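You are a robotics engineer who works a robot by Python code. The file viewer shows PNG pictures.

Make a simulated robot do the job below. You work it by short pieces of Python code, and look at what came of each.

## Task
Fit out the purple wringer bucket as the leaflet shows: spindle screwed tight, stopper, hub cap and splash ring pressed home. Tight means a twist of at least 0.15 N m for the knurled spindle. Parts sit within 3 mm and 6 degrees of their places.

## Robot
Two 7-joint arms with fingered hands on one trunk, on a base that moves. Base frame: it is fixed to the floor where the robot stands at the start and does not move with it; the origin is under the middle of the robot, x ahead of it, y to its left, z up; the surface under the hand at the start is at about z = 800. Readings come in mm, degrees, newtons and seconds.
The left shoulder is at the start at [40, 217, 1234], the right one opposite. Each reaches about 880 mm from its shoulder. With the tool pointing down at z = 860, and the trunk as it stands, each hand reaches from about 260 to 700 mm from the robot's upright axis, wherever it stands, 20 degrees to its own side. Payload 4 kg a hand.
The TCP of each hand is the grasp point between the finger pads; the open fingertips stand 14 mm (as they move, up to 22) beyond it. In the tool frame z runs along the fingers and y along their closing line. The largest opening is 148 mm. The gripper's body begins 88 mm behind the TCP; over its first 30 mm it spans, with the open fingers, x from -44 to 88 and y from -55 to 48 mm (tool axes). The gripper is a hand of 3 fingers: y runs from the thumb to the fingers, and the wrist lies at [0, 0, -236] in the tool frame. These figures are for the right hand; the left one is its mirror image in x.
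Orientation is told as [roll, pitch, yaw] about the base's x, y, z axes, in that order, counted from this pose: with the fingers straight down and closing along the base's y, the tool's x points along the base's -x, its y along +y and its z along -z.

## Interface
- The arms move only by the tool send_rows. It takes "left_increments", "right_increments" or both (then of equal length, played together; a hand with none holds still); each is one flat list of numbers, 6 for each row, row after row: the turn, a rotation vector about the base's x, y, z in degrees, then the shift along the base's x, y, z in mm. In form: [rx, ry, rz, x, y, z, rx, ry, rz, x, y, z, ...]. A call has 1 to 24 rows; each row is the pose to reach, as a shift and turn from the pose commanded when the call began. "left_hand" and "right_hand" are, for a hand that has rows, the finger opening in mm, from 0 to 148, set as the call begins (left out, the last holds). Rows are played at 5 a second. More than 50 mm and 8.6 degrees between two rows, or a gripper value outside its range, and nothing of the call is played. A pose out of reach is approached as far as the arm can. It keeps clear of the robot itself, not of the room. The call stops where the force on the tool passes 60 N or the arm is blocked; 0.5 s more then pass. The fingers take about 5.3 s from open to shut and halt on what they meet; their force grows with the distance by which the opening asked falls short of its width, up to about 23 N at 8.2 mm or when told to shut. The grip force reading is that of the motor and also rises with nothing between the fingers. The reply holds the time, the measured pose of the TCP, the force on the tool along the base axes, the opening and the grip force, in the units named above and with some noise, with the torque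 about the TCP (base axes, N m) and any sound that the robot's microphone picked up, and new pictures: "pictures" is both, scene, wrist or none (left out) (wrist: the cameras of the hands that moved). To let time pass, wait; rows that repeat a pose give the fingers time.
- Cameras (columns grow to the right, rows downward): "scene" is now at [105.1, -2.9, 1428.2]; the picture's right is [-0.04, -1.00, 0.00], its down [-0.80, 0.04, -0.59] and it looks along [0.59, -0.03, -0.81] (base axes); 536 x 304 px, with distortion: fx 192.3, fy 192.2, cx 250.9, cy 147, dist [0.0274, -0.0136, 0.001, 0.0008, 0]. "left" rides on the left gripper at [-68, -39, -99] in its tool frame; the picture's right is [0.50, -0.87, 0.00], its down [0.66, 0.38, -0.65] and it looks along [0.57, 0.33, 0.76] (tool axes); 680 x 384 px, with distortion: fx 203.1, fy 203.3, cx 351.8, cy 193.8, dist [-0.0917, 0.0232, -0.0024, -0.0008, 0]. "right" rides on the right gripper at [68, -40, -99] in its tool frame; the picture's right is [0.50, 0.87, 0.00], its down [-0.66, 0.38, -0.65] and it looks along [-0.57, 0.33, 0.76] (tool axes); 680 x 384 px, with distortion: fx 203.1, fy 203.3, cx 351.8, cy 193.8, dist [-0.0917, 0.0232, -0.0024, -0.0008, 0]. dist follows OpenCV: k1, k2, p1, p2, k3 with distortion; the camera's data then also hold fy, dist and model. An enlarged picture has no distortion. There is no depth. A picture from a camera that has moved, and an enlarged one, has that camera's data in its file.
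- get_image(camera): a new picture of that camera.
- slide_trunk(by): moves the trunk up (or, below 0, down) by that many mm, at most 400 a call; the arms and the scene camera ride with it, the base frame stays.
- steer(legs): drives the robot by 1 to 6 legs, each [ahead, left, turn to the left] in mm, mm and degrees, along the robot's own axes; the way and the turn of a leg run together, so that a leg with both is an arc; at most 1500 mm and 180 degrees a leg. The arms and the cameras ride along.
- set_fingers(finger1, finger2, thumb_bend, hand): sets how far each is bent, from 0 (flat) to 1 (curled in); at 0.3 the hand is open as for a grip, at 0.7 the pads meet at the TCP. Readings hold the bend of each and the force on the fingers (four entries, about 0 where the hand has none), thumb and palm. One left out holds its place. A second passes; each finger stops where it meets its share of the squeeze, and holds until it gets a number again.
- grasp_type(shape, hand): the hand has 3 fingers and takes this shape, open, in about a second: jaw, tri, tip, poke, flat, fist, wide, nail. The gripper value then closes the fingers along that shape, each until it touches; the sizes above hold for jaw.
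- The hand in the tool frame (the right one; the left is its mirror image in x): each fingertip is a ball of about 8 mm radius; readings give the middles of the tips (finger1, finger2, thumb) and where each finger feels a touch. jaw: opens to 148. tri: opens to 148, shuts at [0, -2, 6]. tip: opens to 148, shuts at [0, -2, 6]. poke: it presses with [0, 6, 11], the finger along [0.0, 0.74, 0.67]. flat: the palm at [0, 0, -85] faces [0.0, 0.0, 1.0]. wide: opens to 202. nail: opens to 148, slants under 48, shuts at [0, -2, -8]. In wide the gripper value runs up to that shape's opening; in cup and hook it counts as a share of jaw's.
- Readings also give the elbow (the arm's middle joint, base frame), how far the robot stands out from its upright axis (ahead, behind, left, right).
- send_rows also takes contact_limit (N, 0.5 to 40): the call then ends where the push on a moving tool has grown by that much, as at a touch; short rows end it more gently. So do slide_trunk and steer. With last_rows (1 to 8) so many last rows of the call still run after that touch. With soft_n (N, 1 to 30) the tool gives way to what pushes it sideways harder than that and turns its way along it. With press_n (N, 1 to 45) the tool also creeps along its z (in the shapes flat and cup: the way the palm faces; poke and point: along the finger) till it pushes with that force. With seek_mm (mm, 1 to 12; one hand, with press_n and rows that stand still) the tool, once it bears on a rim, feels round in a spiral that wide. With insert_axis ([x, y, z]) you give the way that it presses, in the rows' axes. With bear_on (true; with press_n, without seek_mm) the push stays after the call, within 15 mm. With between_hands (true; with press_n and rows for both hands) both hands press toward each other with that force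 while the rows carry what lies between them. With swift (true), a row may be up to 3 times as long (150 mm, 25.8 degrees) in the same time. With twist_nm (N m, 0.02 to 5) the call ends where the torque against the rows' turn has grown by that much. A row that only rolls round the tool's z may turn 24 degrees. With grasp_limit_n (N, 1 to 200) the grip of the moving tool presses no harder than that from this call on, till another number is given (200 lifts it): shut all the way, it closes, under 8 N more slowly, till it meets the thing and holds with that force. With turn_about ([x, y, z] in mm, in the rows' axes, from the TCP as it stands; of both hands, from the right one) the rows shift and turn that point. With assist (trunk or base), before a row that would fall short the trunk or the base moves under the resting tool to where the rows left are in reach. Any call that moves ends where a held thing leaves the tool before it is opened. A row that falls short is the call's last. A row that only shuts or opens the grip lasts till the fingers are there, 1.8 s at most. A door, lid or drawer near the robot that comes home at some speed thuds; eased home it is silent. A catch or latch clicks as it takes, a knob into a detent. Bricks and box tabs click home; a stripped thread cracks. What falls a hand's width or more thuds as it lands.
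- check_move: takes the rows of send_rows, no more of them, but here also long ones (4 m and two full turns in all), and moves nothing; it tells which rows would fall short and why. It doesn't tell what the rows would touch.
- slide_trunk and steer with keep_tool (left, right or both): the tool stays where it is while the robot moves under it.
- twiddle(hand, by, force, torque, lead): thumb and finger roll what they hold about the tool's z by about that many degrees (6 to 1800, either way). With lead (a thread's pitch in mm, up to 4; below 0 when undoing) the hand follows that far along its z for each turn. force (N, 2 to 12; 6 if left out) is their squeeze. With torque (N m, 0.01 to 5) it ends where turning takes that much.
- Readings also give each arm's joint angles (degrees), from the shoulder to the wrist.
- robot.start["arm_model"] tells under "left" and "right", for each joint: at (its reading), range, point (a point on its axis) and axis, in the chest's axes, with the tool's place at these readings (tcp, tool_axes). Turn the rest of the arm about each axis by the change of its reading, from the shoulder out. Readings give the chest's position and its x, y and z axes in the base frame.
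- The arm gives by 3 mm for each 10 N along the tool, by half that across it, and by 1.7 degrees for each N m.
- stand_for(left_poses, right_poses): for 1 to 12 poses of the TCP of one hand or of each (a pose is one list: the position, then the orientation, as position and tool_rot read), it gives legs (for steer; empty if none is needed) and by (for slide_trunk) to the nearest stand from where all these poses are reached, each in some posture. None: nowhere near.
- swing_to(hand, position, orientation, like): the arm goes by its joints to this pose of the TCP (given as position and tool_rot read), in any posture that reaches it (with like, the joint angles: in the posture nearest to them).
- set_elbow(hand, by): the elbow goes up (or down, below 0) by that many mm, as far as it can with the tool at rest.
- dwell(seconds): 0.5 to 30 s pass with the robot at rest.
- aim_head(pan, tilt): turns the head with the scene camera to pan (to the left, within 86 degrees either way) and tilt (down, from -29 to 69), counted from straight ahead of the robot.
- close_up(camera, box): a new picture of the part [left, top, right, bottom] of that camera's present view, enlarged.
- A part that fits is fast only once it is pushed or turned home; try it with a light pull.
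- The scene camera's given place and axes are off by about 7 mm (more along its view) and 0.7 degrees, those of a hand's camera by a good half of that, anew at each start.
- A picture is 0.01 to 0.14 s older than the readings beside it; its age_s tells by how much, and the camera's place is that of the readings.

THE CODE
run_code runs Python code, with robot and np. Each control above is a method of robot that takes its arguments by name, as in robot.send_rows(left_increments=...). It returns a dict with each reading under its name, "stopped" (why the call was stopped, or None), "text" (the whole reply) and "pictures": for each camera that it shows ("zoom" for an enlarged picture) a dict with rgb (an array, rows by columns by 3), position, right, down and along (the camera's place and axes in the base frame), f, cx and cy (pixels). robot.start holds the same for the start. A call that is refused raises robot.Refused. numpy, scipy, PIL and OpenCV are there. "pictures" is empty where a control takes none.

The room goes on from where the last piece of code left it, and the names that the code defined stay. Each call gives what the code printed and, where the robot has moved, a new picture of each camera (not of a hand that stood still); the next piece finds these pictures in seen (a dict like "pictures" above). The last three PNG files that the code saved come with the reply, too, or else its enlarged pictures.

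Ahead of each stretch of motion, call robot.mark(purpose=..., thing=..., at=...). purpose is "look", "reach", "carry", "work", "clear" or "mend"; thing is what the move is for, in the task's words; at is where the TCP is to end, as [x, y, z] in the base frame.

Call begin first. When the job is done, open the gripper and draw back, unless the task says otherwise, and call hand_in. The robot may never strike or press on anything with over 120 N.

Request:
begin()

```text
The code runs in /workdir/runs/start0.
clock: 0.0
left_position: [498.2, 249.8, 1166.5]
left_tool_rot: [-0.1, 0.1, 0.0]
left_contact_force: [-0.4, -0.5, -0.1]
left_torque: [-0.01, -0.01, 0.01]
left_finger_gap: 148.2
left_gripper_force: 0.1
left_shape: jaw
left_bend: [0.3, 0.3, 0.3]
left_finger forces: [0.0, 0.0, 0.0, 0.0, 0.0, 0.0]
left_fingertips: [[-70.9, 40.9, 5.7], [70.8, 41.3, 6.2], [0.0, -81.1, 5.7]]
left_joint angles: [113.6, 43.6, -94.4, 94.9, -115.7, 124.7, -81.4]
left_elbow: [302.7, 451.0, 1347.1]
right_position: [435.1, -127.0, 1162.8]
right_tool_rot: [0.1, 0.1, 0.0]
right_contact_force: [0.8, 0.9, 0.3]
right_torque: [0.0, -0.02, -0.06]
right_finger_gap: 147.9
right_gripper_force: 0.0
right_shape: jaw
right_bend: [0.3, 0.3, 0.3]
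right_finger forces: [0.0, 0.0, 0.0, 0.0, 0.0, 0.1]
right_fingertips: [[71.0, 40.2, 5.8], [-71.2, 41.2, 5.9], [-0.8, -82.2, 5.5]]
right_joint angles: [103.7, 32.0, -76.6, 108.3, -121.3, 133.4, 120.9]
right_elbow: [353.6, -386.0, 1318.4]
trunk travel left (down, up): [-404.0, 102.0]
robot x, y, heading: [2.0, 0.1, -0.1]
stands out: [592.0, 276.0, 517.0, 453.0]
chest position: [5.3, 0.5, 1233.3]
chest axes: [[1.0, 0.0, -0.0046], [0.0, 1.0, -0.0004], [0.0046, 0.0004, 1.0]]
head pan, tilt: [-2.6, 53.4]
at 0 s; pictures: scene, right, left
```

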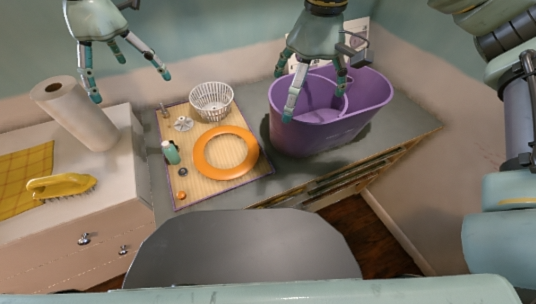

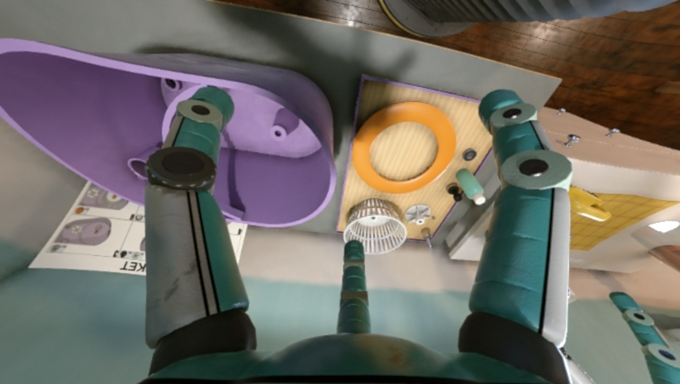

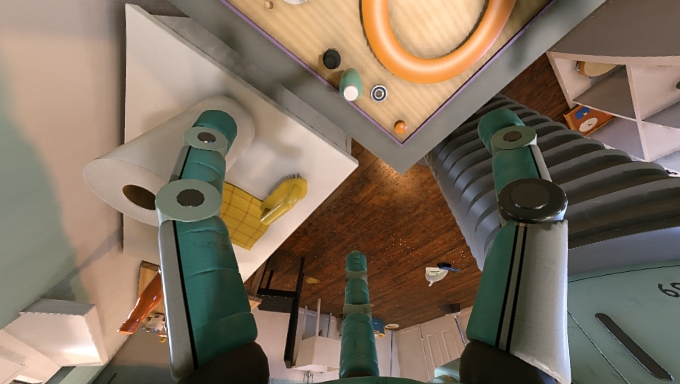

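```python
from PIL import Image
import cv2
print(robot.start.keys())
for k,v in robot.start['pictures'].items():
    print(k,{a:b for a,b in v.items() if a!='rgb'})
def zoom(cam,box,name):
    r=robot.close_up(camera=cam,box=box)
    p=r['pictures']['zoom']
    Image.fromarray(p['rgb']).save(name+'.png')
    print(name,p['rgb'].shape)
    return p
z1=zoom('scene',[140,70,280,220],'z1')
z2=zoom('right',[20,160,260,290],'z2')
z3=zoom('right',[325,65,515,265],'z3')
print({a:b for a,b in z1.items() if a!='rgb'})
```

```text
dict_keys(['stopped', 'text', 'clock', 'left_position', 'left_tool_rot', 'left_contact_force', 'left_torque', 'left_finger_gap', 'left_gripper_force', 'left_shape', 'left_bend', 'left_finger forces', 'left_fingertips', 'left_joint angles', 'left_elbow', 'right_position', 'right_tool_rot', 'right_contact_force', 'right_torque', 'right_finger_gap', 'right_gripper_force', 'right_shape', 'right_bend', 'right_finger forces', 'right_fingertips', 'right_joint angles', 'right_elbow', 'trunk travel left (down, up)', 'robot x, y, heading', 'stands out', 'chest position', 'chest axes', 'head pan, tilt', 'pictures', 'arm_model'])
scene {'position': array([ 105.1,   -2.9, 1428.2]), 'right': array([-4.49e-02, -9.99e-01,  7.00e-04]), 'down': array([-0.8047,  0.0358, -0.5925]), 'along': array([ 0.5919, -0.0271, -0.8055]), 'f': 192.3, 'cx': 250.9, 'cy': 147.0, 'fy': 192.2, 'dist': array([ 0.0274, -0.0136,  0.001 ,  0.0008,  0.    ]), 'model': 'radial', 'age_s': 0.044}
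right {'position': array([ 366.5, -168.4, 1260.7]), 'right': array([-0.4997,  0.8662,  0.0025]), 'down': array([0.6565, 0.3769, 0.6535]), 'along': array([ 0.5651,  0.3282, -0.757 ]), 'f': 203.1, 'cx': 351.8, 'cy': 193.8, 'fy': 203.3, 'dist': array([-0.0917,  0.0232, -0.0024, -0.0008,  0.    ]), 'model': 'radial', 'age_s': 0.043}
left {'position': array([ 565.7,  210.1, 1266.8]), 'right': array([-5.00e-01, -8.66e-01,  8.00e-04]), 'down': array([-0.6533,  0.3778,  0.656 ]), 'along': array([-0.5684,  0.3276, -0.7547]), 'f': 203.1, 'cx': 351.8, 'cy': 193.8, 'fy': 203.3, 'dist': array([-0.0917,  0.0232, -0.0024, -0.0008,  0.    ]), 'model': 'radial', 'age_s': 0.019}
z1 (306, 536, 3)
z2 (385, 680, 3)
z3 (385, 680, 3)
{'position': array([ 105.1,   -2.9, 1428.2]), 'right': array([-4.49e-02, -9.99e-01,  7.00e-04]), 'down': array([-0.8047,  0.0358, -0.5925]), 'along': array([ 0.5919, -0.0271, -0.8055]), 'f': 394.2, 'cx': 351.1, 'cy': 157.3, 'age_s': 0.044}
at 0 s; pictures: z1.png, z2.png, z3.png
```

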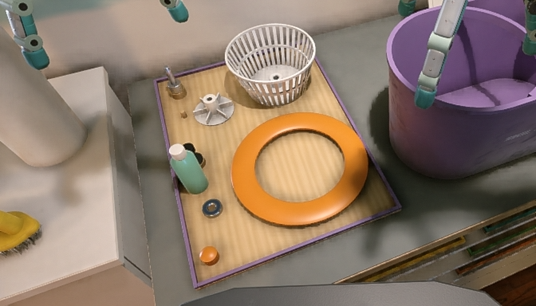

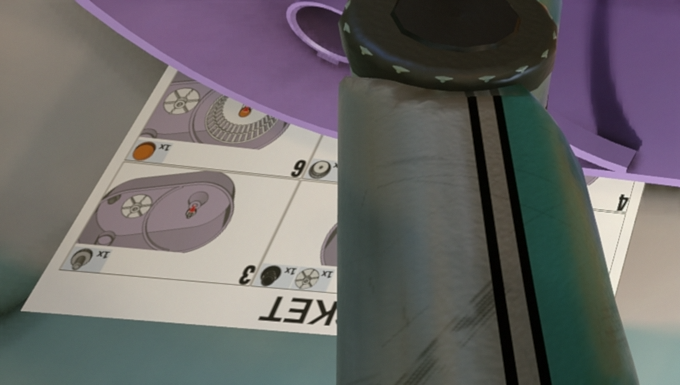

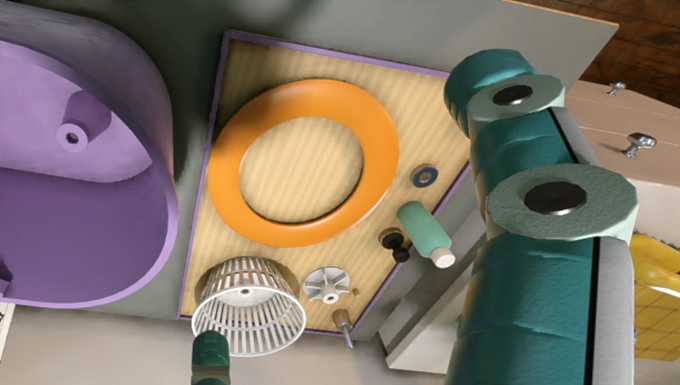

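```python
z1=zoom('scene',[280,10,380,80],'z1')
z2=zoom('scene',[260,55,400,165],'z2')
z3=zoom('right',[0,20,340,240],'z3')
```

```text
z1 (306, 536, 3)
z2 (306, 536, 3)
z3 (385, 680, 3)
at 0 s; pictures: z1.png, z2.png, z3.png
```

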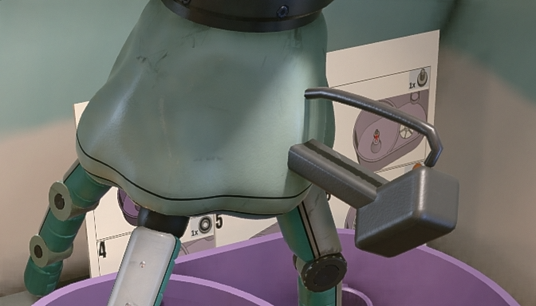

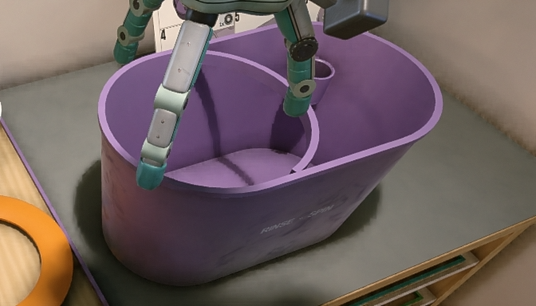

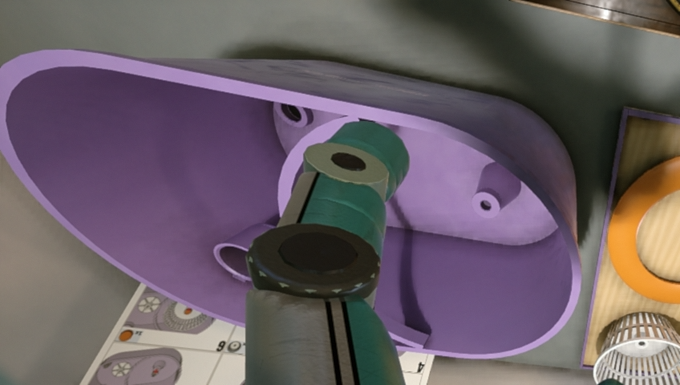

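```python
z4=zoom('scene',[150,95,210,140],'z1')
z5=zoom('scene',[150,135,210,205],'z2')
z6=zoom('left',[300,35,425,140],'z3')
```

```text
z1 (306, 536, 3)
z2 (306, 536, 3)
z3 (385, 680, 3)
at 0 s; pictures: z1.png, z2.png, z3.png
```

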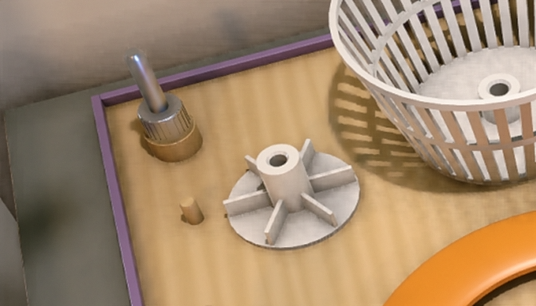

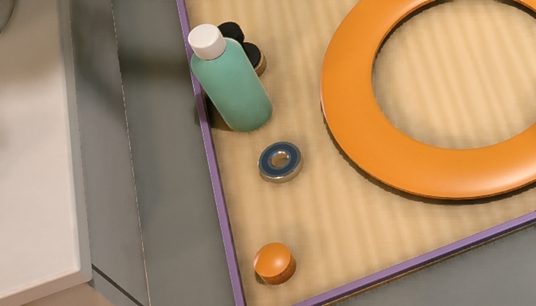

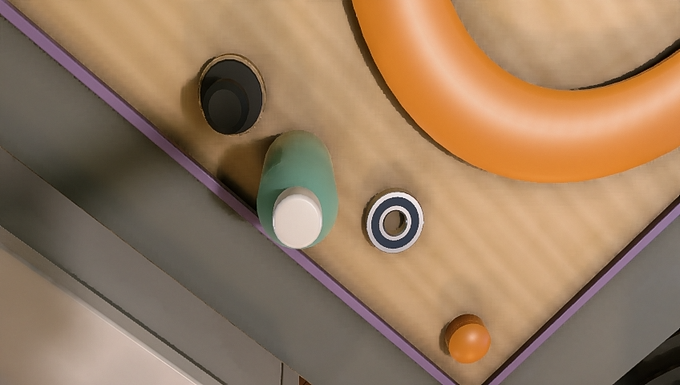

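```python
from scipy.spatial.transform import Rotation as Rot
def K_(p): return np.array([[p['f'],0,p['cx']],[0,p.get('fy',p['f']),p['cy']],[0,0,1.]])
def D_(p): return np.array(p.get('dist',np.zeros(5)),float)
def R_(p):
    M=np.stack([p['right'],p['down'],p['along']],1)
    u,s,vt=np.linalg.svd(M); return u@vt
def ray(p,uv):
    n=cv2.undistortPointsIter(np.array([[uv]],float),K_(p),D_(p),None,None,(3,100,1e-9))[0,0]
    d=R_(p)@np.array([n[0],n[1],1]); return np.array(p['position'],float),d/np.linalg.norm(d)
def onz(p,uv,z):
    o,d=ray(p,uv); return o+d*(z-o[2])/d[2]
def proj(p,X):
    X=np.atleast_2d(np.array(X,float)); c=(X-p['position'])@R_(p)
    uv,_=cv2.projectPoints(c,np.zeros(3),np.zeros(3),K_(p),D_(p)); return uv[:,0]
def tri(*obs):
    A=np.zeros((3,3));b=np.zeros(3);rs=[]
    for p,uv in obs:
        o,d=ray(p,uv);M=np.eye(3)-np.outer(d,d);A+=M;b+=M@o;rs.append((o,M))
    X=np.linalg.solve(A,b)
    return X.round(1),[round(float(np.linalg.norm(M@(X-o))),1) for o,M in rs]
np.set_printoptions(suppress=True,precision=2,linewidth=150)
S0=robot.start['pictures']
zr=zoom('right',[325,65,515,265],'zr')
print('bearing',tri((z5,(280,159)),(z6,(395,222)),(zr,(425,177))))
print('cap',tri((z5,(272,260)),(z6,(469,343))))
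print('bottle top',tri((z5,(205,37)),(z6,(297,222)),(zr,(444,260))))
print('stopper top',tri((z5,(229,31)),(z6,(224,108)),(zr,(401,256))))
print('rotor top',tri((z4,(278,159)),(zr,(331,298))))
print('spindle top',tri((z4,(135,55)),(zr,(351,346))))
print('basket hub',tri((z4,(499,88)),(zr,(246,292))))
zl=zoom('right',[20,160,260,290],'zl')
print('leaflet corner',tri((z1,(439,31)),(zl,(22,311))))
print('holder',tri((z2,(318,68)),(z3,(240,260))))
print(robot.start['arm_model'])
```

```text
zr (385, 680, 3)
bearing (array([440.5, 216.8, 830.4]), [7.7, 1.3, 8.6])
cap (array([357.1, 207.3, 844.2]), [0.8, 0.8])
bottle top (array([491.6, 253.7, 926.8]), [7.1, 1.0, 7.4])
stopper top (array([540.7, 265.4, 868.5]), [8.8, 2.0, 9.3])
rotor top (array([669.5, 249.9, 859.3]), [9.4, 9.4])
spindle top (array([723.4, 333.9, 894.7]), [10.0, 10.0])
basket hub (array([738.3, 124.8, 848. ]), [9.4, 9.4])
zl (385, 680, 3)
leaflet corner (array([1376.3, -764.5,  957.8]), [2.5, 2.5])
holder (array([ 506.3, -259.3, 1146.4]), [2.3, 2.3])
{'left': {'at': [113.57, 43.59, -94.4, 94.9, -115.71, 124.7, -81.37], 'range': [[-66.0, 170.0], [-23.0, 147.0], [-147.0, 147.0], [2.0, 144.0], [-164.0, 164.0], [-164.0, 164.0], [-172.0, 172.0]], 'point': [[34.3, 145.9, 1.1], [34.3, 216.0, 1.1], [106.9, 291.5, 33.2], [296.1, 446.1, 114.3], [371.0, 395.7, 139.8], [484.5, 248.6, 174.0], [485.0, 248.6, 119.0]], 'axis': [[0.0, -1.0, -0.0004], [-0.4041, -0.0004, 0.9147], [-0.6625, -0.6894, -0.293], [0.3545, 0.056, -0.9334], [-0.6008, 0.7785, -0.1815], [0.1253, 0.8561, 0.5014], [-0.0083, -0.0002, 1.0]], 'slides': [False, False, False, False, False, False, False], 'tcp': [486.5, 248.7, -61.6], 'tool_axes': [[-1.0, -0.0005, -0.0083], [-0.0005, 1.0, 0.0002], [0.0083, 0.0002, -1.0]]}, 'right': {'at': [103.72, 32.02, -76.61,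 108.32, -121.26, 133.39, 120.91], 'range': [[-66.0, 170.0], [-23.0, 147.0], [-147.0, 147.0], [2.0, 144.0], [-164.0, 164.0], [-164.0, 164.0], [-172.0, 172.0]], 'point': [[34.3, -147.0, 0.9], [34.3, -217.1, 0.9], [124.4, -275.2, 23.3], [348.1, -386.0, 86.1], [390.3, -309.0, 119.1], [421.2, -129.6, 169.6], [421.6, -129.5, 114.6]], 'axis': [[0.0, -1.0, -0.0004], [0.2416, 0.0004, -0.9704], [0.8227, -0.5303, 0.2046], [-0.3542, -0.1967, 0.9142], [0.1634, 0.9496, 0.2677], [-0.4406, 0.7441, -0.5021], [0.0072, 0.0016, -1.0]], 'slides': [False, False, False, False, False, False, False], 'tcp': [422.9, -129.2, -66.0], 'tool_axes': [[-1.0, 0.0007, -0.0072], [0.0007, 1.0, 0.0016], [0.0072, 0.0016, -1.0]]}}
at 0 s; pictures: zr.png, zl.png
```

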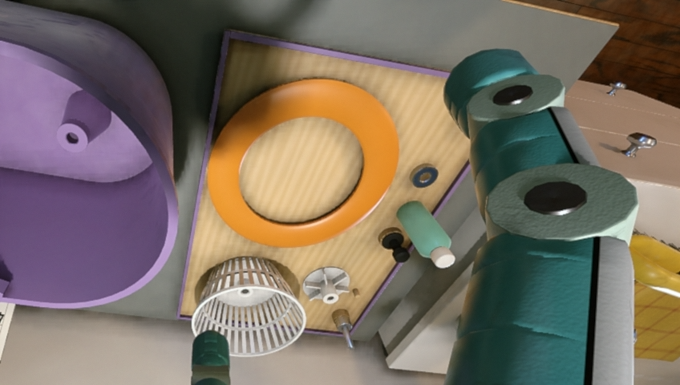

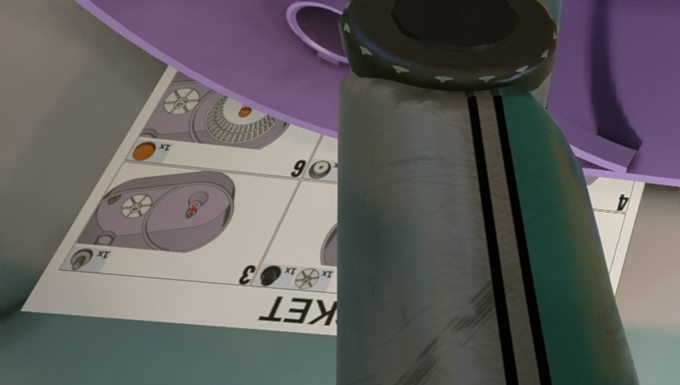

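```python
sc=S0['scene'];rc=S0['right'];lc=S0['left']
for n,uv in dict(front1=(245,207),front2=(443,127),back_l=(142,110),back=(265,78),bucketfront=(300,157),bucketfront2=(345,143),mat1=(154,107),mat2=(175,211),mat3=(274,173)).items(): print(n,onz(sc,uv,800))
for n,uv in dict(front1=(561,78),front2=(215,0),mat3=(362,74),mat4=(336,232),mat1=(432,244),post=(279,131),drain=(172,83)).items(): print(n,onz(rc,uv,800))
for n,uv in dict(tablec=(402,173),mat2=(402,145)).items(): print(n,onz(lc,uv,800))
for z in (950,1000,1030):
    print(z,'scene rim',[onz(sc,uv,z)[:2].round() for uv in [(268,90),(393,92),(310,124),(355,64)]], onz(z2,(318,68),z))
    print(z,'right rim',[onz(rc,uv,z)[:2].round() for uv in [(336,180),(0,50),(170,72),(260,226)]], onz(z3,(240,260),z))
def topview(p,z,x0,x1,y0,y1,s=1.0):
    xs=np.arange(x1,x0,-1/s);ys=np.arange(y1,y0,-1/s)
    X,Y=np.meshgrid(xs,ys,indexing='ij')
    P=np.stack([X,Y,np.full_like(X,z)],-1).reshape(-1,3)
    c=(P-p['position'])@R_(p)
    uv=proj(p,P).astype(np.float32)
    uv[(c[:,2]<=0)|(np.hypot(c[:,0],c[:,1])>2.6*c[:,2])]=-10
    uv=uv.reshape(X.shape+(2,))
    return cv2.remap(p['rgb'],uv[...,0],uv[...,1],cv2.INTER_CUBIC)
ims=[]
for z in (970,1000,1030):
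    a=topview(z2,z,350,850,-600,50,0.7);b=topview(rc,z,350,850,-600,50,0.7)
    ims.append(np.vstack([a,b]))
Image.fromarray(np.hstack(ims)).save('t.png')
```

```text
front1 [322.73   6.38 800.  ]
front2 [ 638.22 -858.81  800.  ]
back_l [804.95 476.38 800.  ]
back [1033.54 -122.43  800.  ]
bucketfront [ 509.9  -213.06  800.  ]
bucketfront2 [ 570.15 -409.7   800.  ]
mat1 [823.54 425.88 800.  ]
mat2 [320.49 233.36 800.  ]
mat3 [ 444.1  -103.72  800.  ]
front1 [205.02 258.22 800.  ]
front2 [ 447.57 -391.7   800.  ]
mat3 [ 423.18 -110.39  800.  ]
mat4 [895.8   72.72 800.  ]
mat1 [779.36 434.64 800.  ]
post [ 625.43 -219.17  800.  ]
drain [ 631.99 -458.8   800.  ]
tablec [210.37 251.69 800.  ]
mat2 [292.23 220.2  800.  ]
950 scene rim [array([732., -99.]), array([ 696., -578.]), array([ 544., -223.]), array([ 896., -504.])] [ 785.83 -433.53  950.  ]
950 right rim [array([583., -77.]), array([ 614., -541.]), array([ 531., -367.]), array([ 796., -173.])] [ 746.25 -422.06  950.  ]
1000 scene rim [array([667., -89.]), array([ 634., -518.]), array([ 498., -200.]), array([ 813., -451.])] [ 714.65 -388.51 1000.  ]
1000 right rim [array([548., -92.]), array([ 574., -481.]), array([ 505., -335.]), array([ 727., -172.])] [ 685.14 -381.24 1000.  ]
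1030 scene rim [array([627., -83.]), array([ 597., -482.]), array([ 471., -186.]), array([ 764., -420.])] [ 671.95 -361.49 1030.  ]
1030 right rim [array([ 528., -101.]), array([ 551., -445.]), array([ 489., -316.]), array([ 686., -172.])] [ 648.47 -356.75 1030.  ]
at 0 s; pictures: t.png
```

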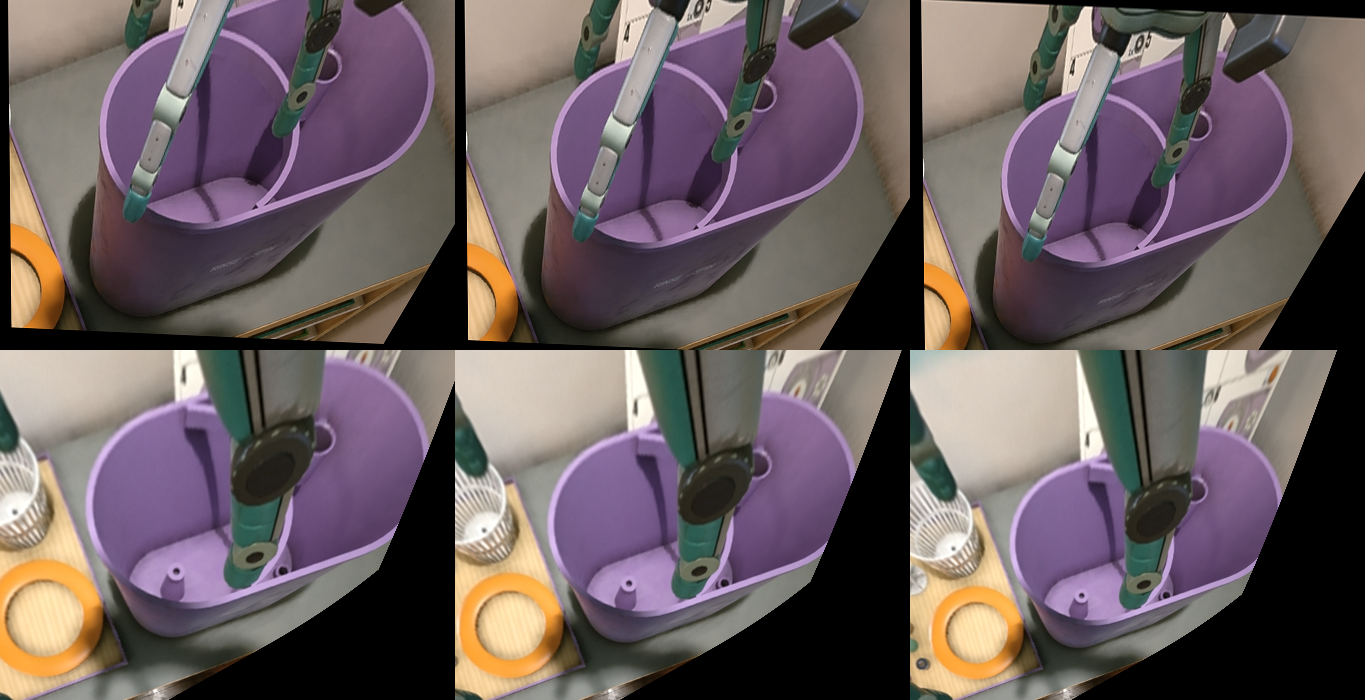

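```python
ims=[]
for z in (1040,1060,1080):
    a=topview(z2,z,380,760,-500,-30,0.9);b=topview(z3,z,380,760,-500,-30,0.9)
    ims.append((a//2+b//2))
top=np.hstack(ims)
zs=zoom('scene',[140,70,280,220],'zs')
ims=[]
for z in (810,830,850):
    a=topview(zs,z,250,900,-130,420,0.75);b=topview(zr,z,250,900,-130,420,0.75);c=topview(lc,z,250,900,-130,420,0.75)
    ims.append((a//3+b//3+c//3))
Image.fromarray(top).save('t.png');Image.fromarray(np.hstack(ims)).save('t2.png')
```

```text
zs (306, 536, 3)
at 0 s; pictures: zs.png, t.png, t2.png
```

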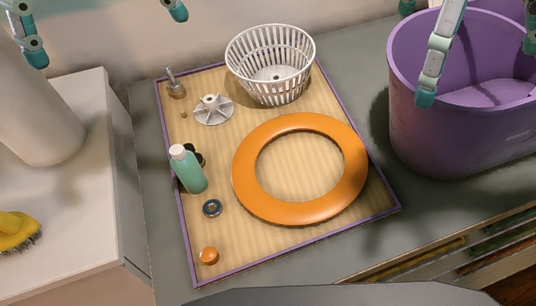

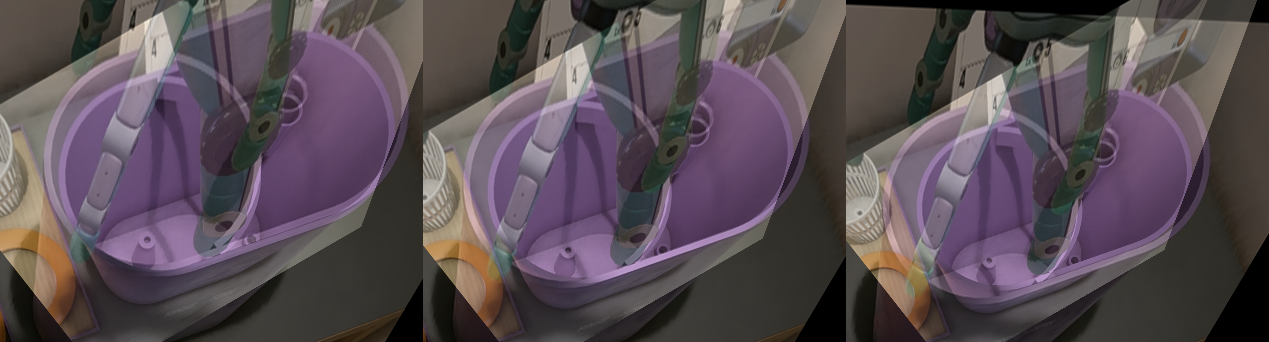

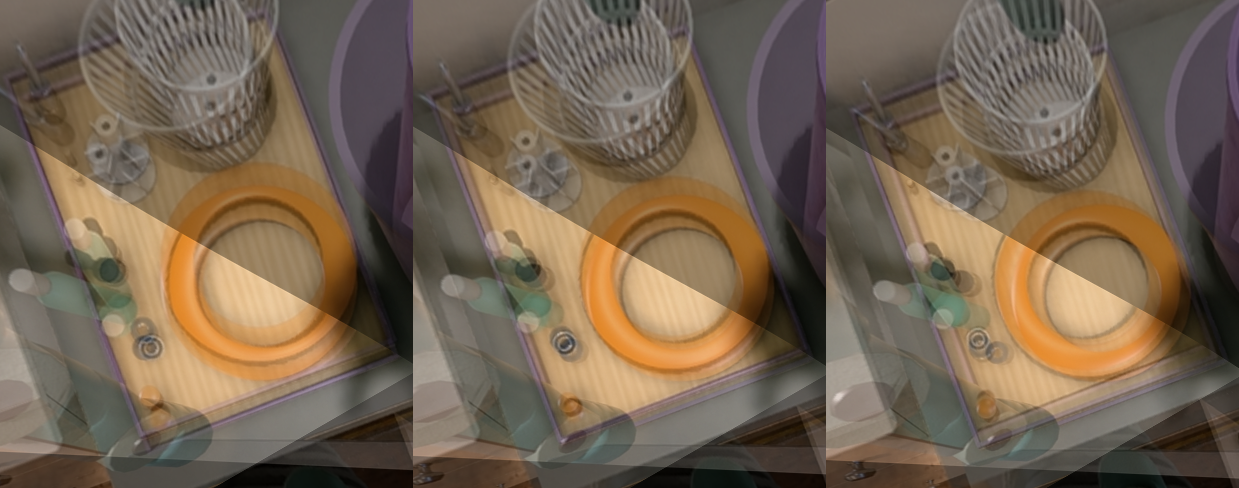

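```python
a=np.radians(20.5);nn=np.array([np.cos(a),np.sin(a),0]);tt=np.array([-np.sin(a),np.cos(a),0])
def onn(p,uv,c):
    o,d=ray(p,uv);X=o+d*(c-o@nn)/(d@nn);return X,round(X@tt)
for c in (720,800,870):
    print(c,onn(rc,(29,267),c),onn(sc,(370,17),c),onn(rc,(248,225),c),onn(sc,(285,34),c),onn(zl,(122,165),c),onn(zl,(59,269),c))
R0=np.diag([-1.,1,-1])
def Rof(rpy): return Rot.from_euler('xyz',rpy,degrees=True).as_matrix()@R0
def rpyof(R): return Rot.from_matrix(R@R0).as_euler('xyz',degrees=True)
print(robot.check_move(right_increments=[0,0,-10,200,-280,20])['text'])
print(robot.stand_for(left_poses=[[715,330,860,0,0,0],[730,125,900,0,0,0],[357,207,840,0,0,0],[610,-420,850,0,0,-60],[690,-390,1100,0,0,-60],[610,-210,880,0,0,-60]])['text'])
print(robot.stand_for(right_poses=[[715,330,860,0,0,60],[730,125,900,0,0,60],[357,207,840,0,0,60],[610,-420,850,0,0,0],[690,-390,1100,0,0,0],[610,-210,880,0,0,0]])['text'])
```

```text
720 (array([ 964.54, -523.85, 1079.97]), -828) (array([ 961.88, -516.74, 1110.35]), -821) (array([ 844.34, -202.37,  924.51]), -485) (array([ 827.02, -156.04, 1113.53]), -436) (array([ 986.19, -581.75,  958.97]), -890) (array([ 968.02, -533.17, 1050.74]), -838)
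800 (array([1074.35, -589.11, 1046.78]), -928) (array([1071.98, -582.77, 1069.51]), -921) (array([ 932.08, -208.61,  862.78]), -522) (array([ 919.79, -175.72, 1073.1 ]), -487) (array([1099.97, -657.65,  903.56]), -1001) (array([1078.48, -600.15, 1012.19]), -940)
870 (array([1170.43, -646.22, 1017.74]), -1015) (array([1168.31, -640.55, 1033.77]), -1009) (array([1008.86, -214.07,  808.77]), -554) (array([1000.96, -192.93, 1037.72]), -531) (array([1199.54, -724.06,  855.08]), -1098) (array([1175.12, -658.76,  978.46]), -1029)
right hand would fall short: row 1 (row 1: the arm is stretched; short by 7.0 mm and 0.0 degrees; the last pose is in reach with the trunk moved by 50.0 mm; with assist the robot looks for a place from which the rows are in reach)
right fingertips at the last pose, as now bent (base frame): [[570.0, -356.0, 1177.0], [709.0, -381.0, 1177.0], [618.0, -489.0, 1177.0]]
legs: [[75.0, -150.0, 0.0], [0.0, 0.0, -60.0]]
by: 0.0
legs: [[75.0, -150.0, 0.0], [0.0, 0.0, 90.0]]
by: -100.0
at 0 s; pictures: scene
```

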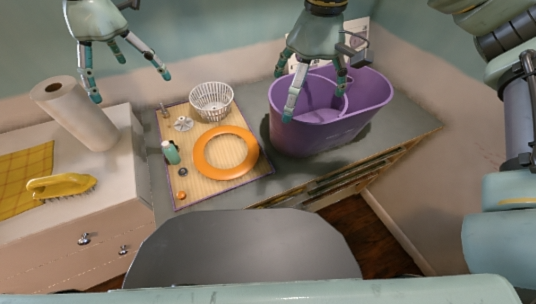

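```python
from scipy.spatial.transform import Slerp
from scipy.ndimage import gaussian_filter1d
last=dict(robot.start)
def upd(r):
    last.update({k:v for k,v in r.items() if k not in('pictures',)});return r
def pose(h): return np.array(last[h+'_position'],float),Rof(last[h+'_tool_rot'])
def brief(r,h):
    ks=['position','tool_rot','contact_force','torque','finger_gap','gripper_force','finger forces','fingertips','joint angles']
    print('t',r.get('clock'),'stopped:',r.get('stopped'),{k:r.get(h+'_'+k) for k in ks})
def plan(h,wps,v=40,w=7,start=None,smooth=12,nmin=2,n=None):
    p0,Rs=start if start else pose(h)
    P=[p0];Rr=[Rs]
    for p,o in wps:
        P.append(np.array(p,float));Rr.append(Rr[-1] if o is None else (Rof(o) if np.ndim(o)==1 else o))
    P=np.array(P);RR=Rot.from_matrix(np.array(Rr))
    L=[max(np.linalg.norm(P[i+1]-P[i])/v,np.degrees((RR[i+1]*RR[i].inv()).magnitude())/w,1e-3) for i in range(len(P)-1)]
    s=np.r_[0,np.cumsum(L)];u=np.linspace(0,s[-1],400);u[-1]=s[-1]
    pp=np.stack([np.interp(u,s,P[:,k]) for k in range(3)],1)
    rv=np.degrees((Slerp(s,RR)(u)*RR[0].inv()).as_rotvec())
    A=np.hstack([rv,pp-p0])
    if len(P)>2 and smooth:
        sg=smooth/v/s[-1]*400;m=399
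        E=np.vstack([2*A[0]-A[m:0:-1],A,2*A[-1]-A[-2:-m-2:-1]]);A=gaussian_filter1d(E,sg,axis=0)[m:-m]
    if n is None: n=max(nmin,int(np.ceil(s[-1]+1.4)))
    vel=np.ones(n)
    if n>=4: vel[0]=.5;vel[-2]=.75;vel[-1]=.35
    elif n>=2: vel[-1]=.5
    f=np.cumsum(vel)/vel.sum()
    return np.stack([np.interp(f*s[-1],u,A[:,k]) for k in range(6)],1)
def go(h,wps,op=None,v=40,w=7,hold=0,check=False,smooth=12,n=None,start=None,**kw):
    rows=plan(h,wps,v,w,smooth=smooth,n=n,start=start)
    if hold: rows=np.vstack([rows]+[rows[-1:]]*hold)
    assert len(rows)<=24,len(rows)
    a={h+'_increments':[float(x) for x in rows.round(2).ravel()]}
    if check: print(robot.check_move(**a)['text']);return
    if op is not None:a[h+'_hand']=op
    r=upd(robot.send_rows(**a,**kw));brief(r,h);return r
go('right',[([590,-370,1195],[0,0,-32])],check=True)
robot.mark(purpose='look',thing='leaflet',at=[590,-370,1195])
r=go('right',[([590,-370,1195],[0,0,-32])])
print(r['text'])
```

```text
every row is in reach
right fingertips at the last pose, as now bent (base frame): [[549.0, -299.0, 1189.0], [669.0, -375.0, 1189.0], [544.0, -441.0, 1189.0]]
t 3.3 stopped: None {'position': [589.9, -371.6, 1193.6], 'tool_rot': [0.0, -0.2, -31.8], 'contact_force': [0.2, 0.2, -1.1], 'torque': [0.02, 0.03, 0.01], 'finger_gap': 147.9, 'gripper_force': 0.0, 'finger forces': [0.0, 0.1, 0.0, 0.1, 0.0, 0.0], 'fingertips': [[71.0, 40.2, 5.8], [-71.2, 41.2, 5.9], [-0.8, -82.2, 5.5]], 'joint angles': [113.5, 38.9, -97.9, 56.0, -128.4, 133.8, 89.8]}
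clock: 3.3
left_position: [496.4, 249.3, 1166.3]
left_tool_rot: [-0.1, 0.1, 0.0]
left_contact_force: [-0.3, 0.3, -0.2]
left_torque: [0.0, -0.02, -0.02]
left_finger_gap: 148.2
left_gripper_force: 0.1
left_shape: jaw
left_bend: [0.3, 0.3, 0.3]
left_finger forces: [0.0, 0.0, 0.0, 0.0, 0.0, 0.0]
left_fingertips: [[-70.9, 40.9, 5.7], [70.8, 41.3, 6.2], [0.0, -81.1, 5.7]]
left_joint angles: [113.6, 43.6, -94.4, 94.9, -115.7, 124.7, -81.4]
left_elbow: [302.7, 451.0, 1347.1]
right_position: [589.9, -371.6, 1193.6]
right_tool_rot: [0.0, -0.2, -31.8]
right_contact_force: [0.2, 0.2, -1.1]
right_torque: [0.02, 0.03, 0.01]
right_finger_gap: 147.9
right_gripper_force: 0.0
right_shape: jaw
right_bend: [0.3, 0.3, 0.3]
right_finger forces: [0.0, 0.1, 0.0, 0.1, 0.0, 0.0]
right_fingertips: [[71.0, 40.2, 5.8], [-71.2, 41.2, 5.9], [-0.8, -82.2, 5.5]]
right_joint angles: [113.5, 38.9, -97.9, 56.0, -128.4, 133.8, 89.8]
right_elbow: [318.6, -421.8, 1350.4]
right joints allow a turn about the tool's z of: [100.0, -260.0]
trunk travel left (down, up): [-404.0, 102.0]
robot x, y, heading: [2.0, 0.1, -0.1]
stands out: [680.0, 276.0, 516.0, 490.0]
chest position: [5.8, -0.5, 1231.9]
chest axes: [[1.0, 0.0, -0.0048], [0.0, 1.0, 0.0002], [0.0048, -0.0002, 1.0]]
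head pan, tilt: [-2.6, 53.4]
at 3 s; pictures: scene, right
```

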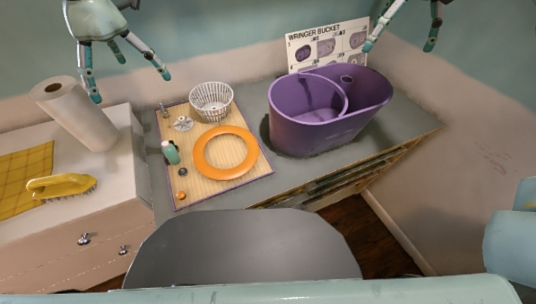

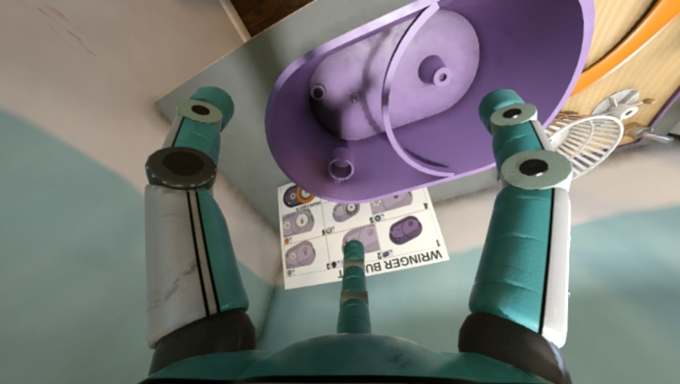

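```python
S1=dict(seen)
def zoom(cam,box,name=None,rot=False,sc=1):
    r=robot.close_up(camera=cam,box=[float(b) for b in box])
    p=r['pictures']['zoom']
    if name:
        im=p['rgb']
        if rot: im=im[::-1,::-1]
        if sc!=1: im=cv2.resize(im,None,fx=sc,fy=sc,interpolation=cv2.INTER_CUBIC)
        Image.fromarray(im).save(name+'.png')
    return p
a1=zoom('scene',[280,12,378,78],'z1',sc=2)
a2=zoom('right',[270,180,455,292],'z2',rot=True,sc=2)
a3=zoom('right',[272,175,385,239],'z3',rot=True,sc=2)
```

```text
at 3 s; pictures: z1.png, z2.png, z3.png
```

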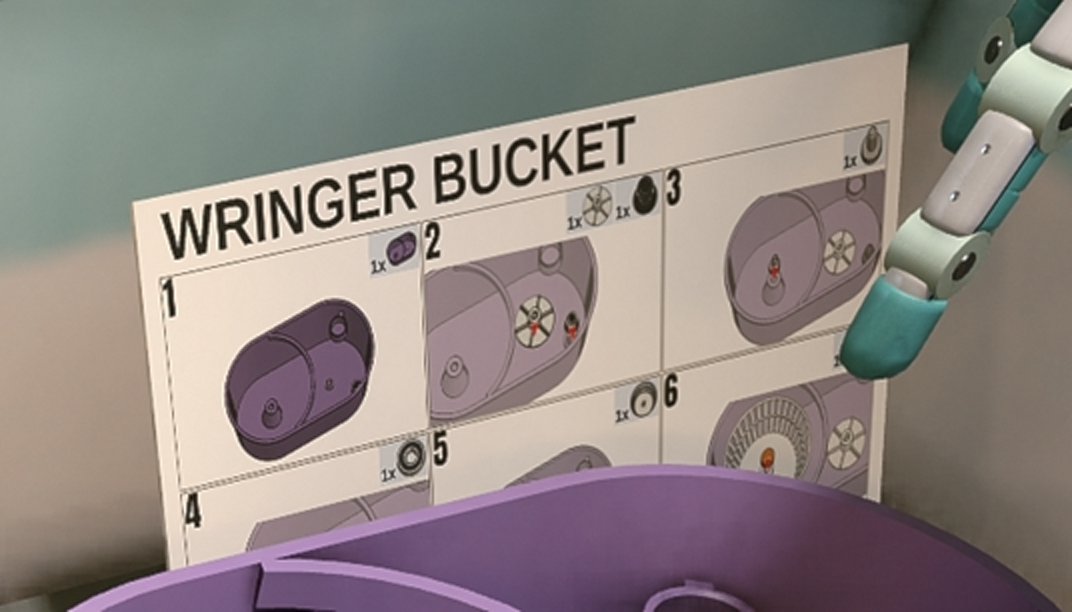

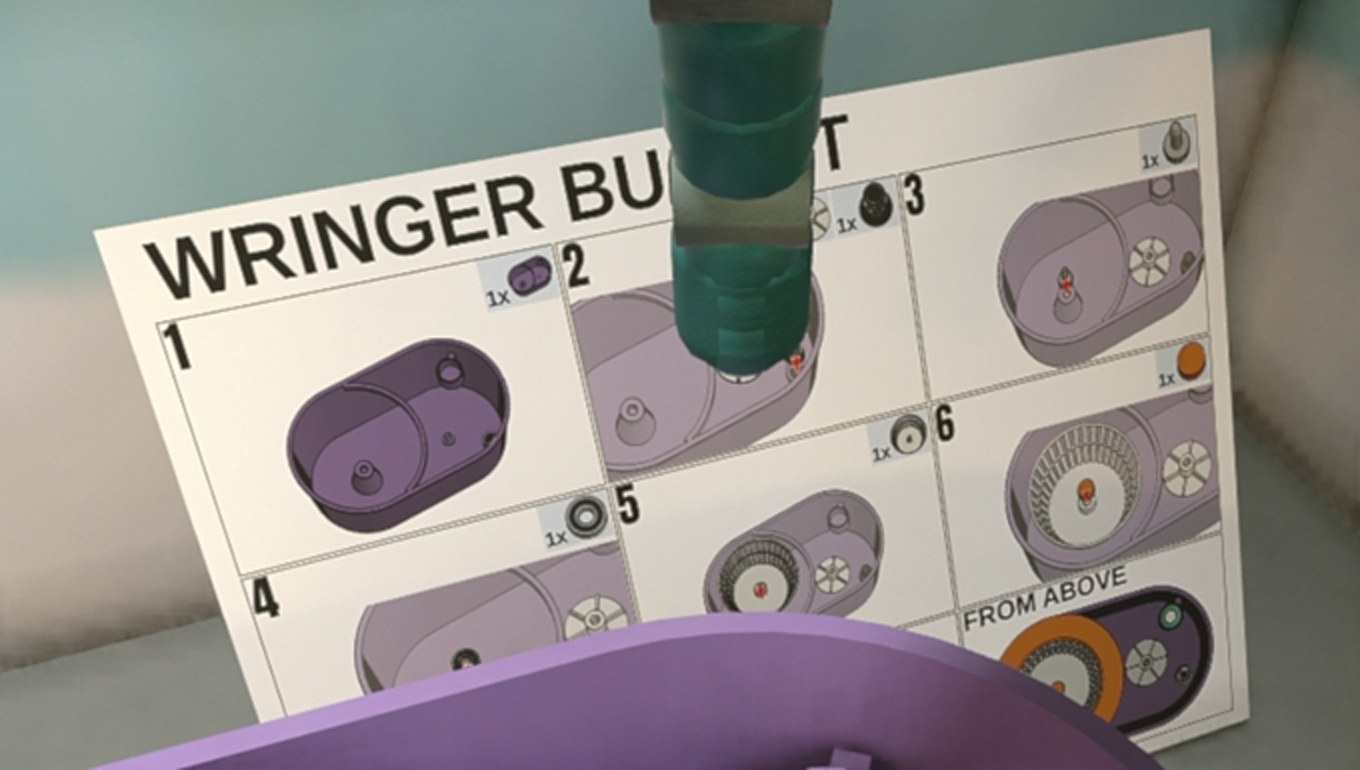

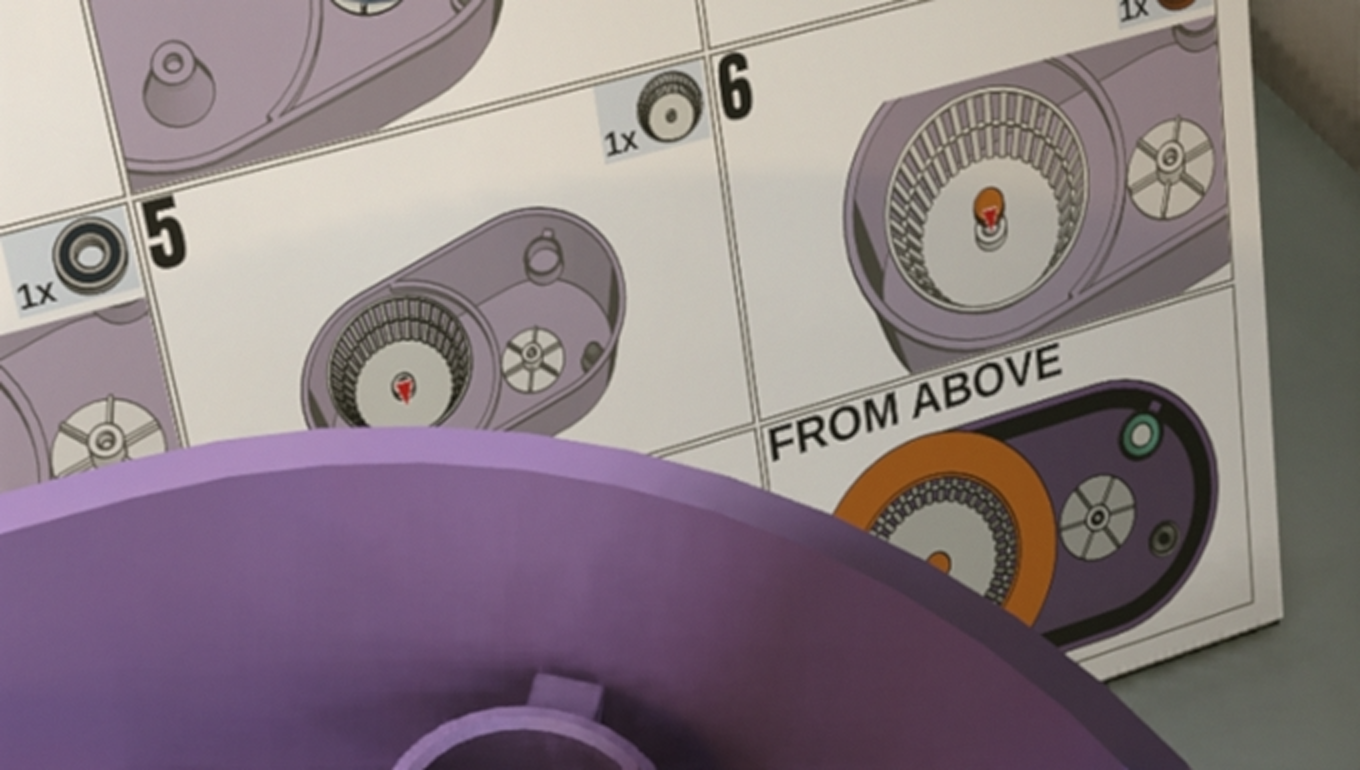

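```python
b1=zoom('right',[290,45,410,125],'z1',sc=2)
b2=zoom('right',[260,0,600,205],'z2',sc=2)
b3=zoom('scene',[255,55,400,165],'z3',sc=2)
```

```text
at 3 s; pictures: z1.png, z2.png, z3.png
```

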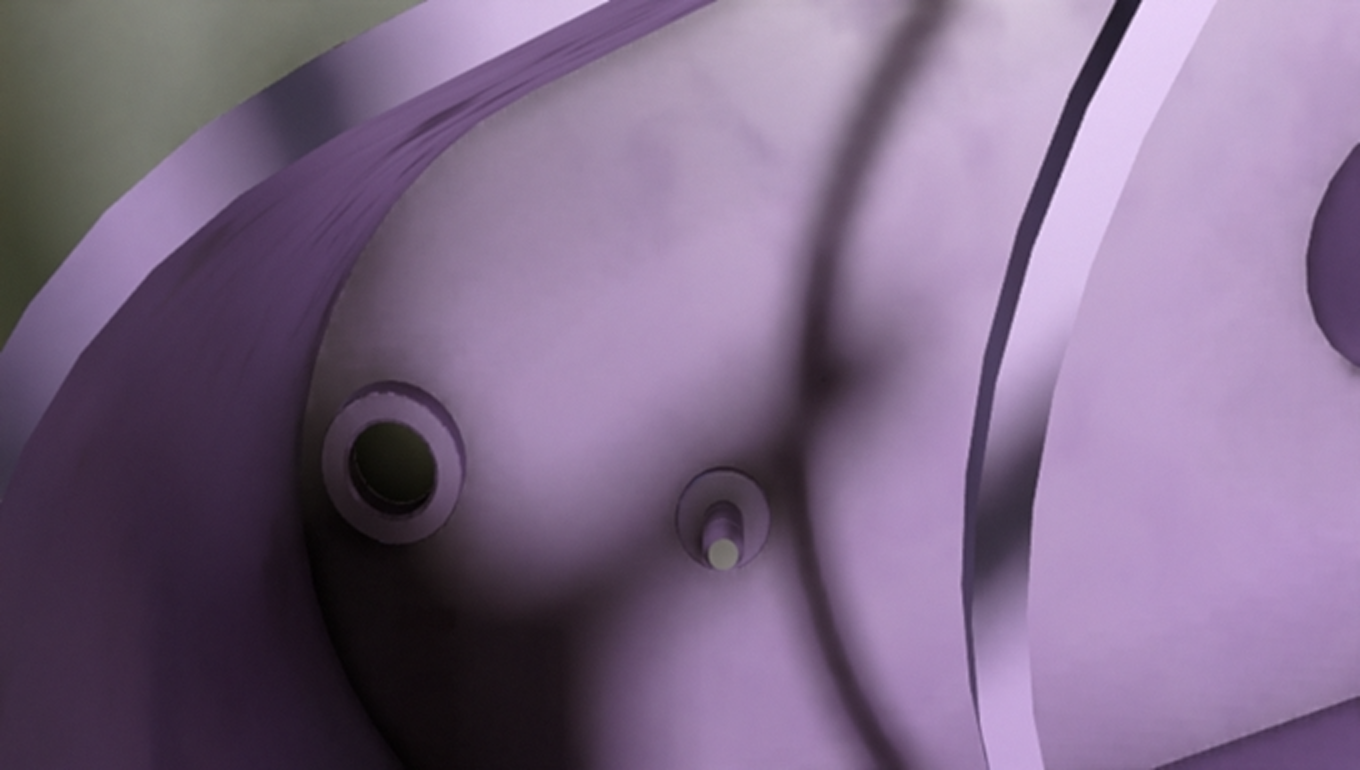

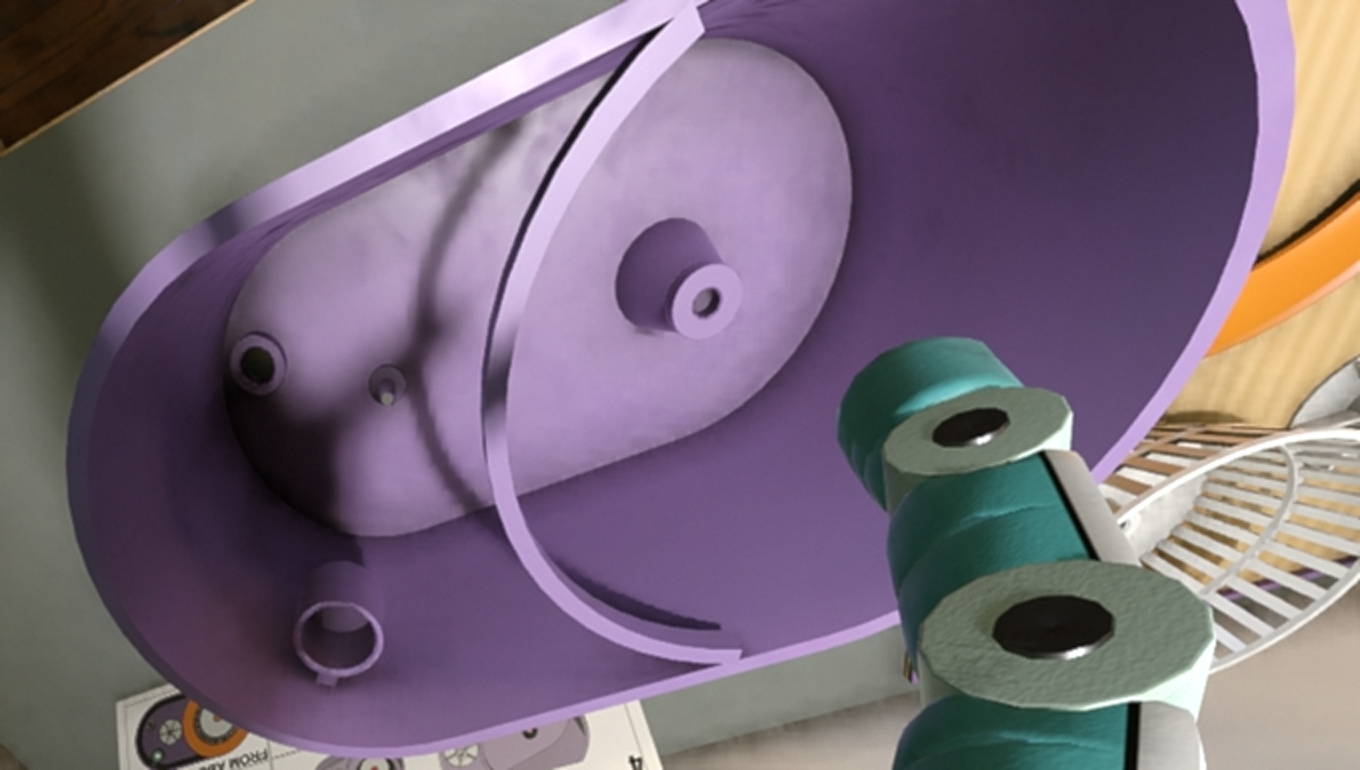

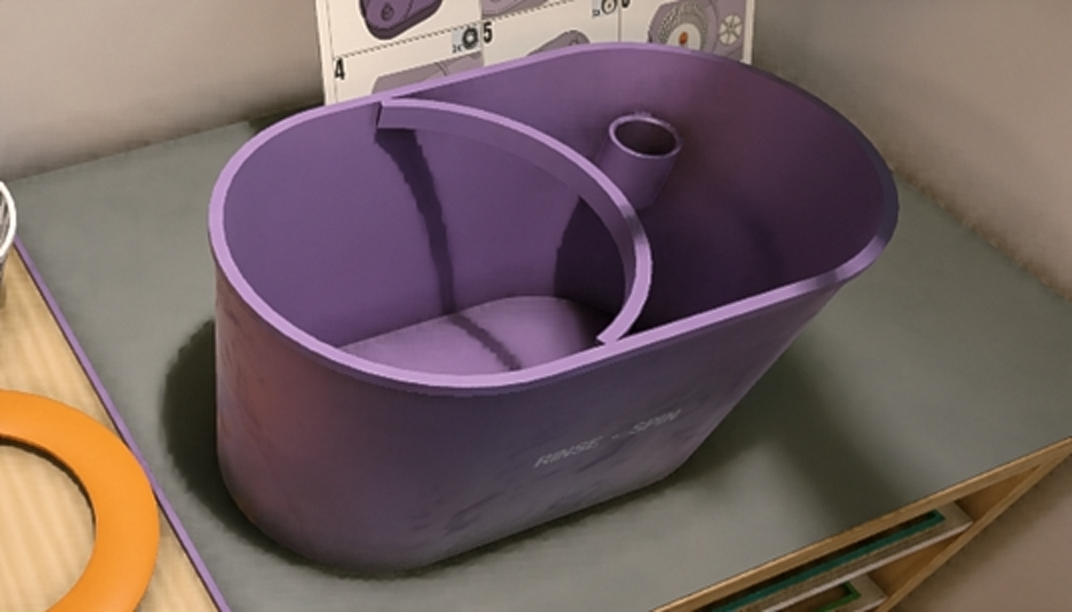

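```python
b4=zoom('right',[380,40,493,104],'z1',sc=2)
b5=zoom('right',[290,135,403,199],'z2',sc=2)
b6=zoom('right',[545,80,680,185],'z3',sc=2)
```

```text
at 3 s; pictures: z1.png, z2.png, z3.png
```

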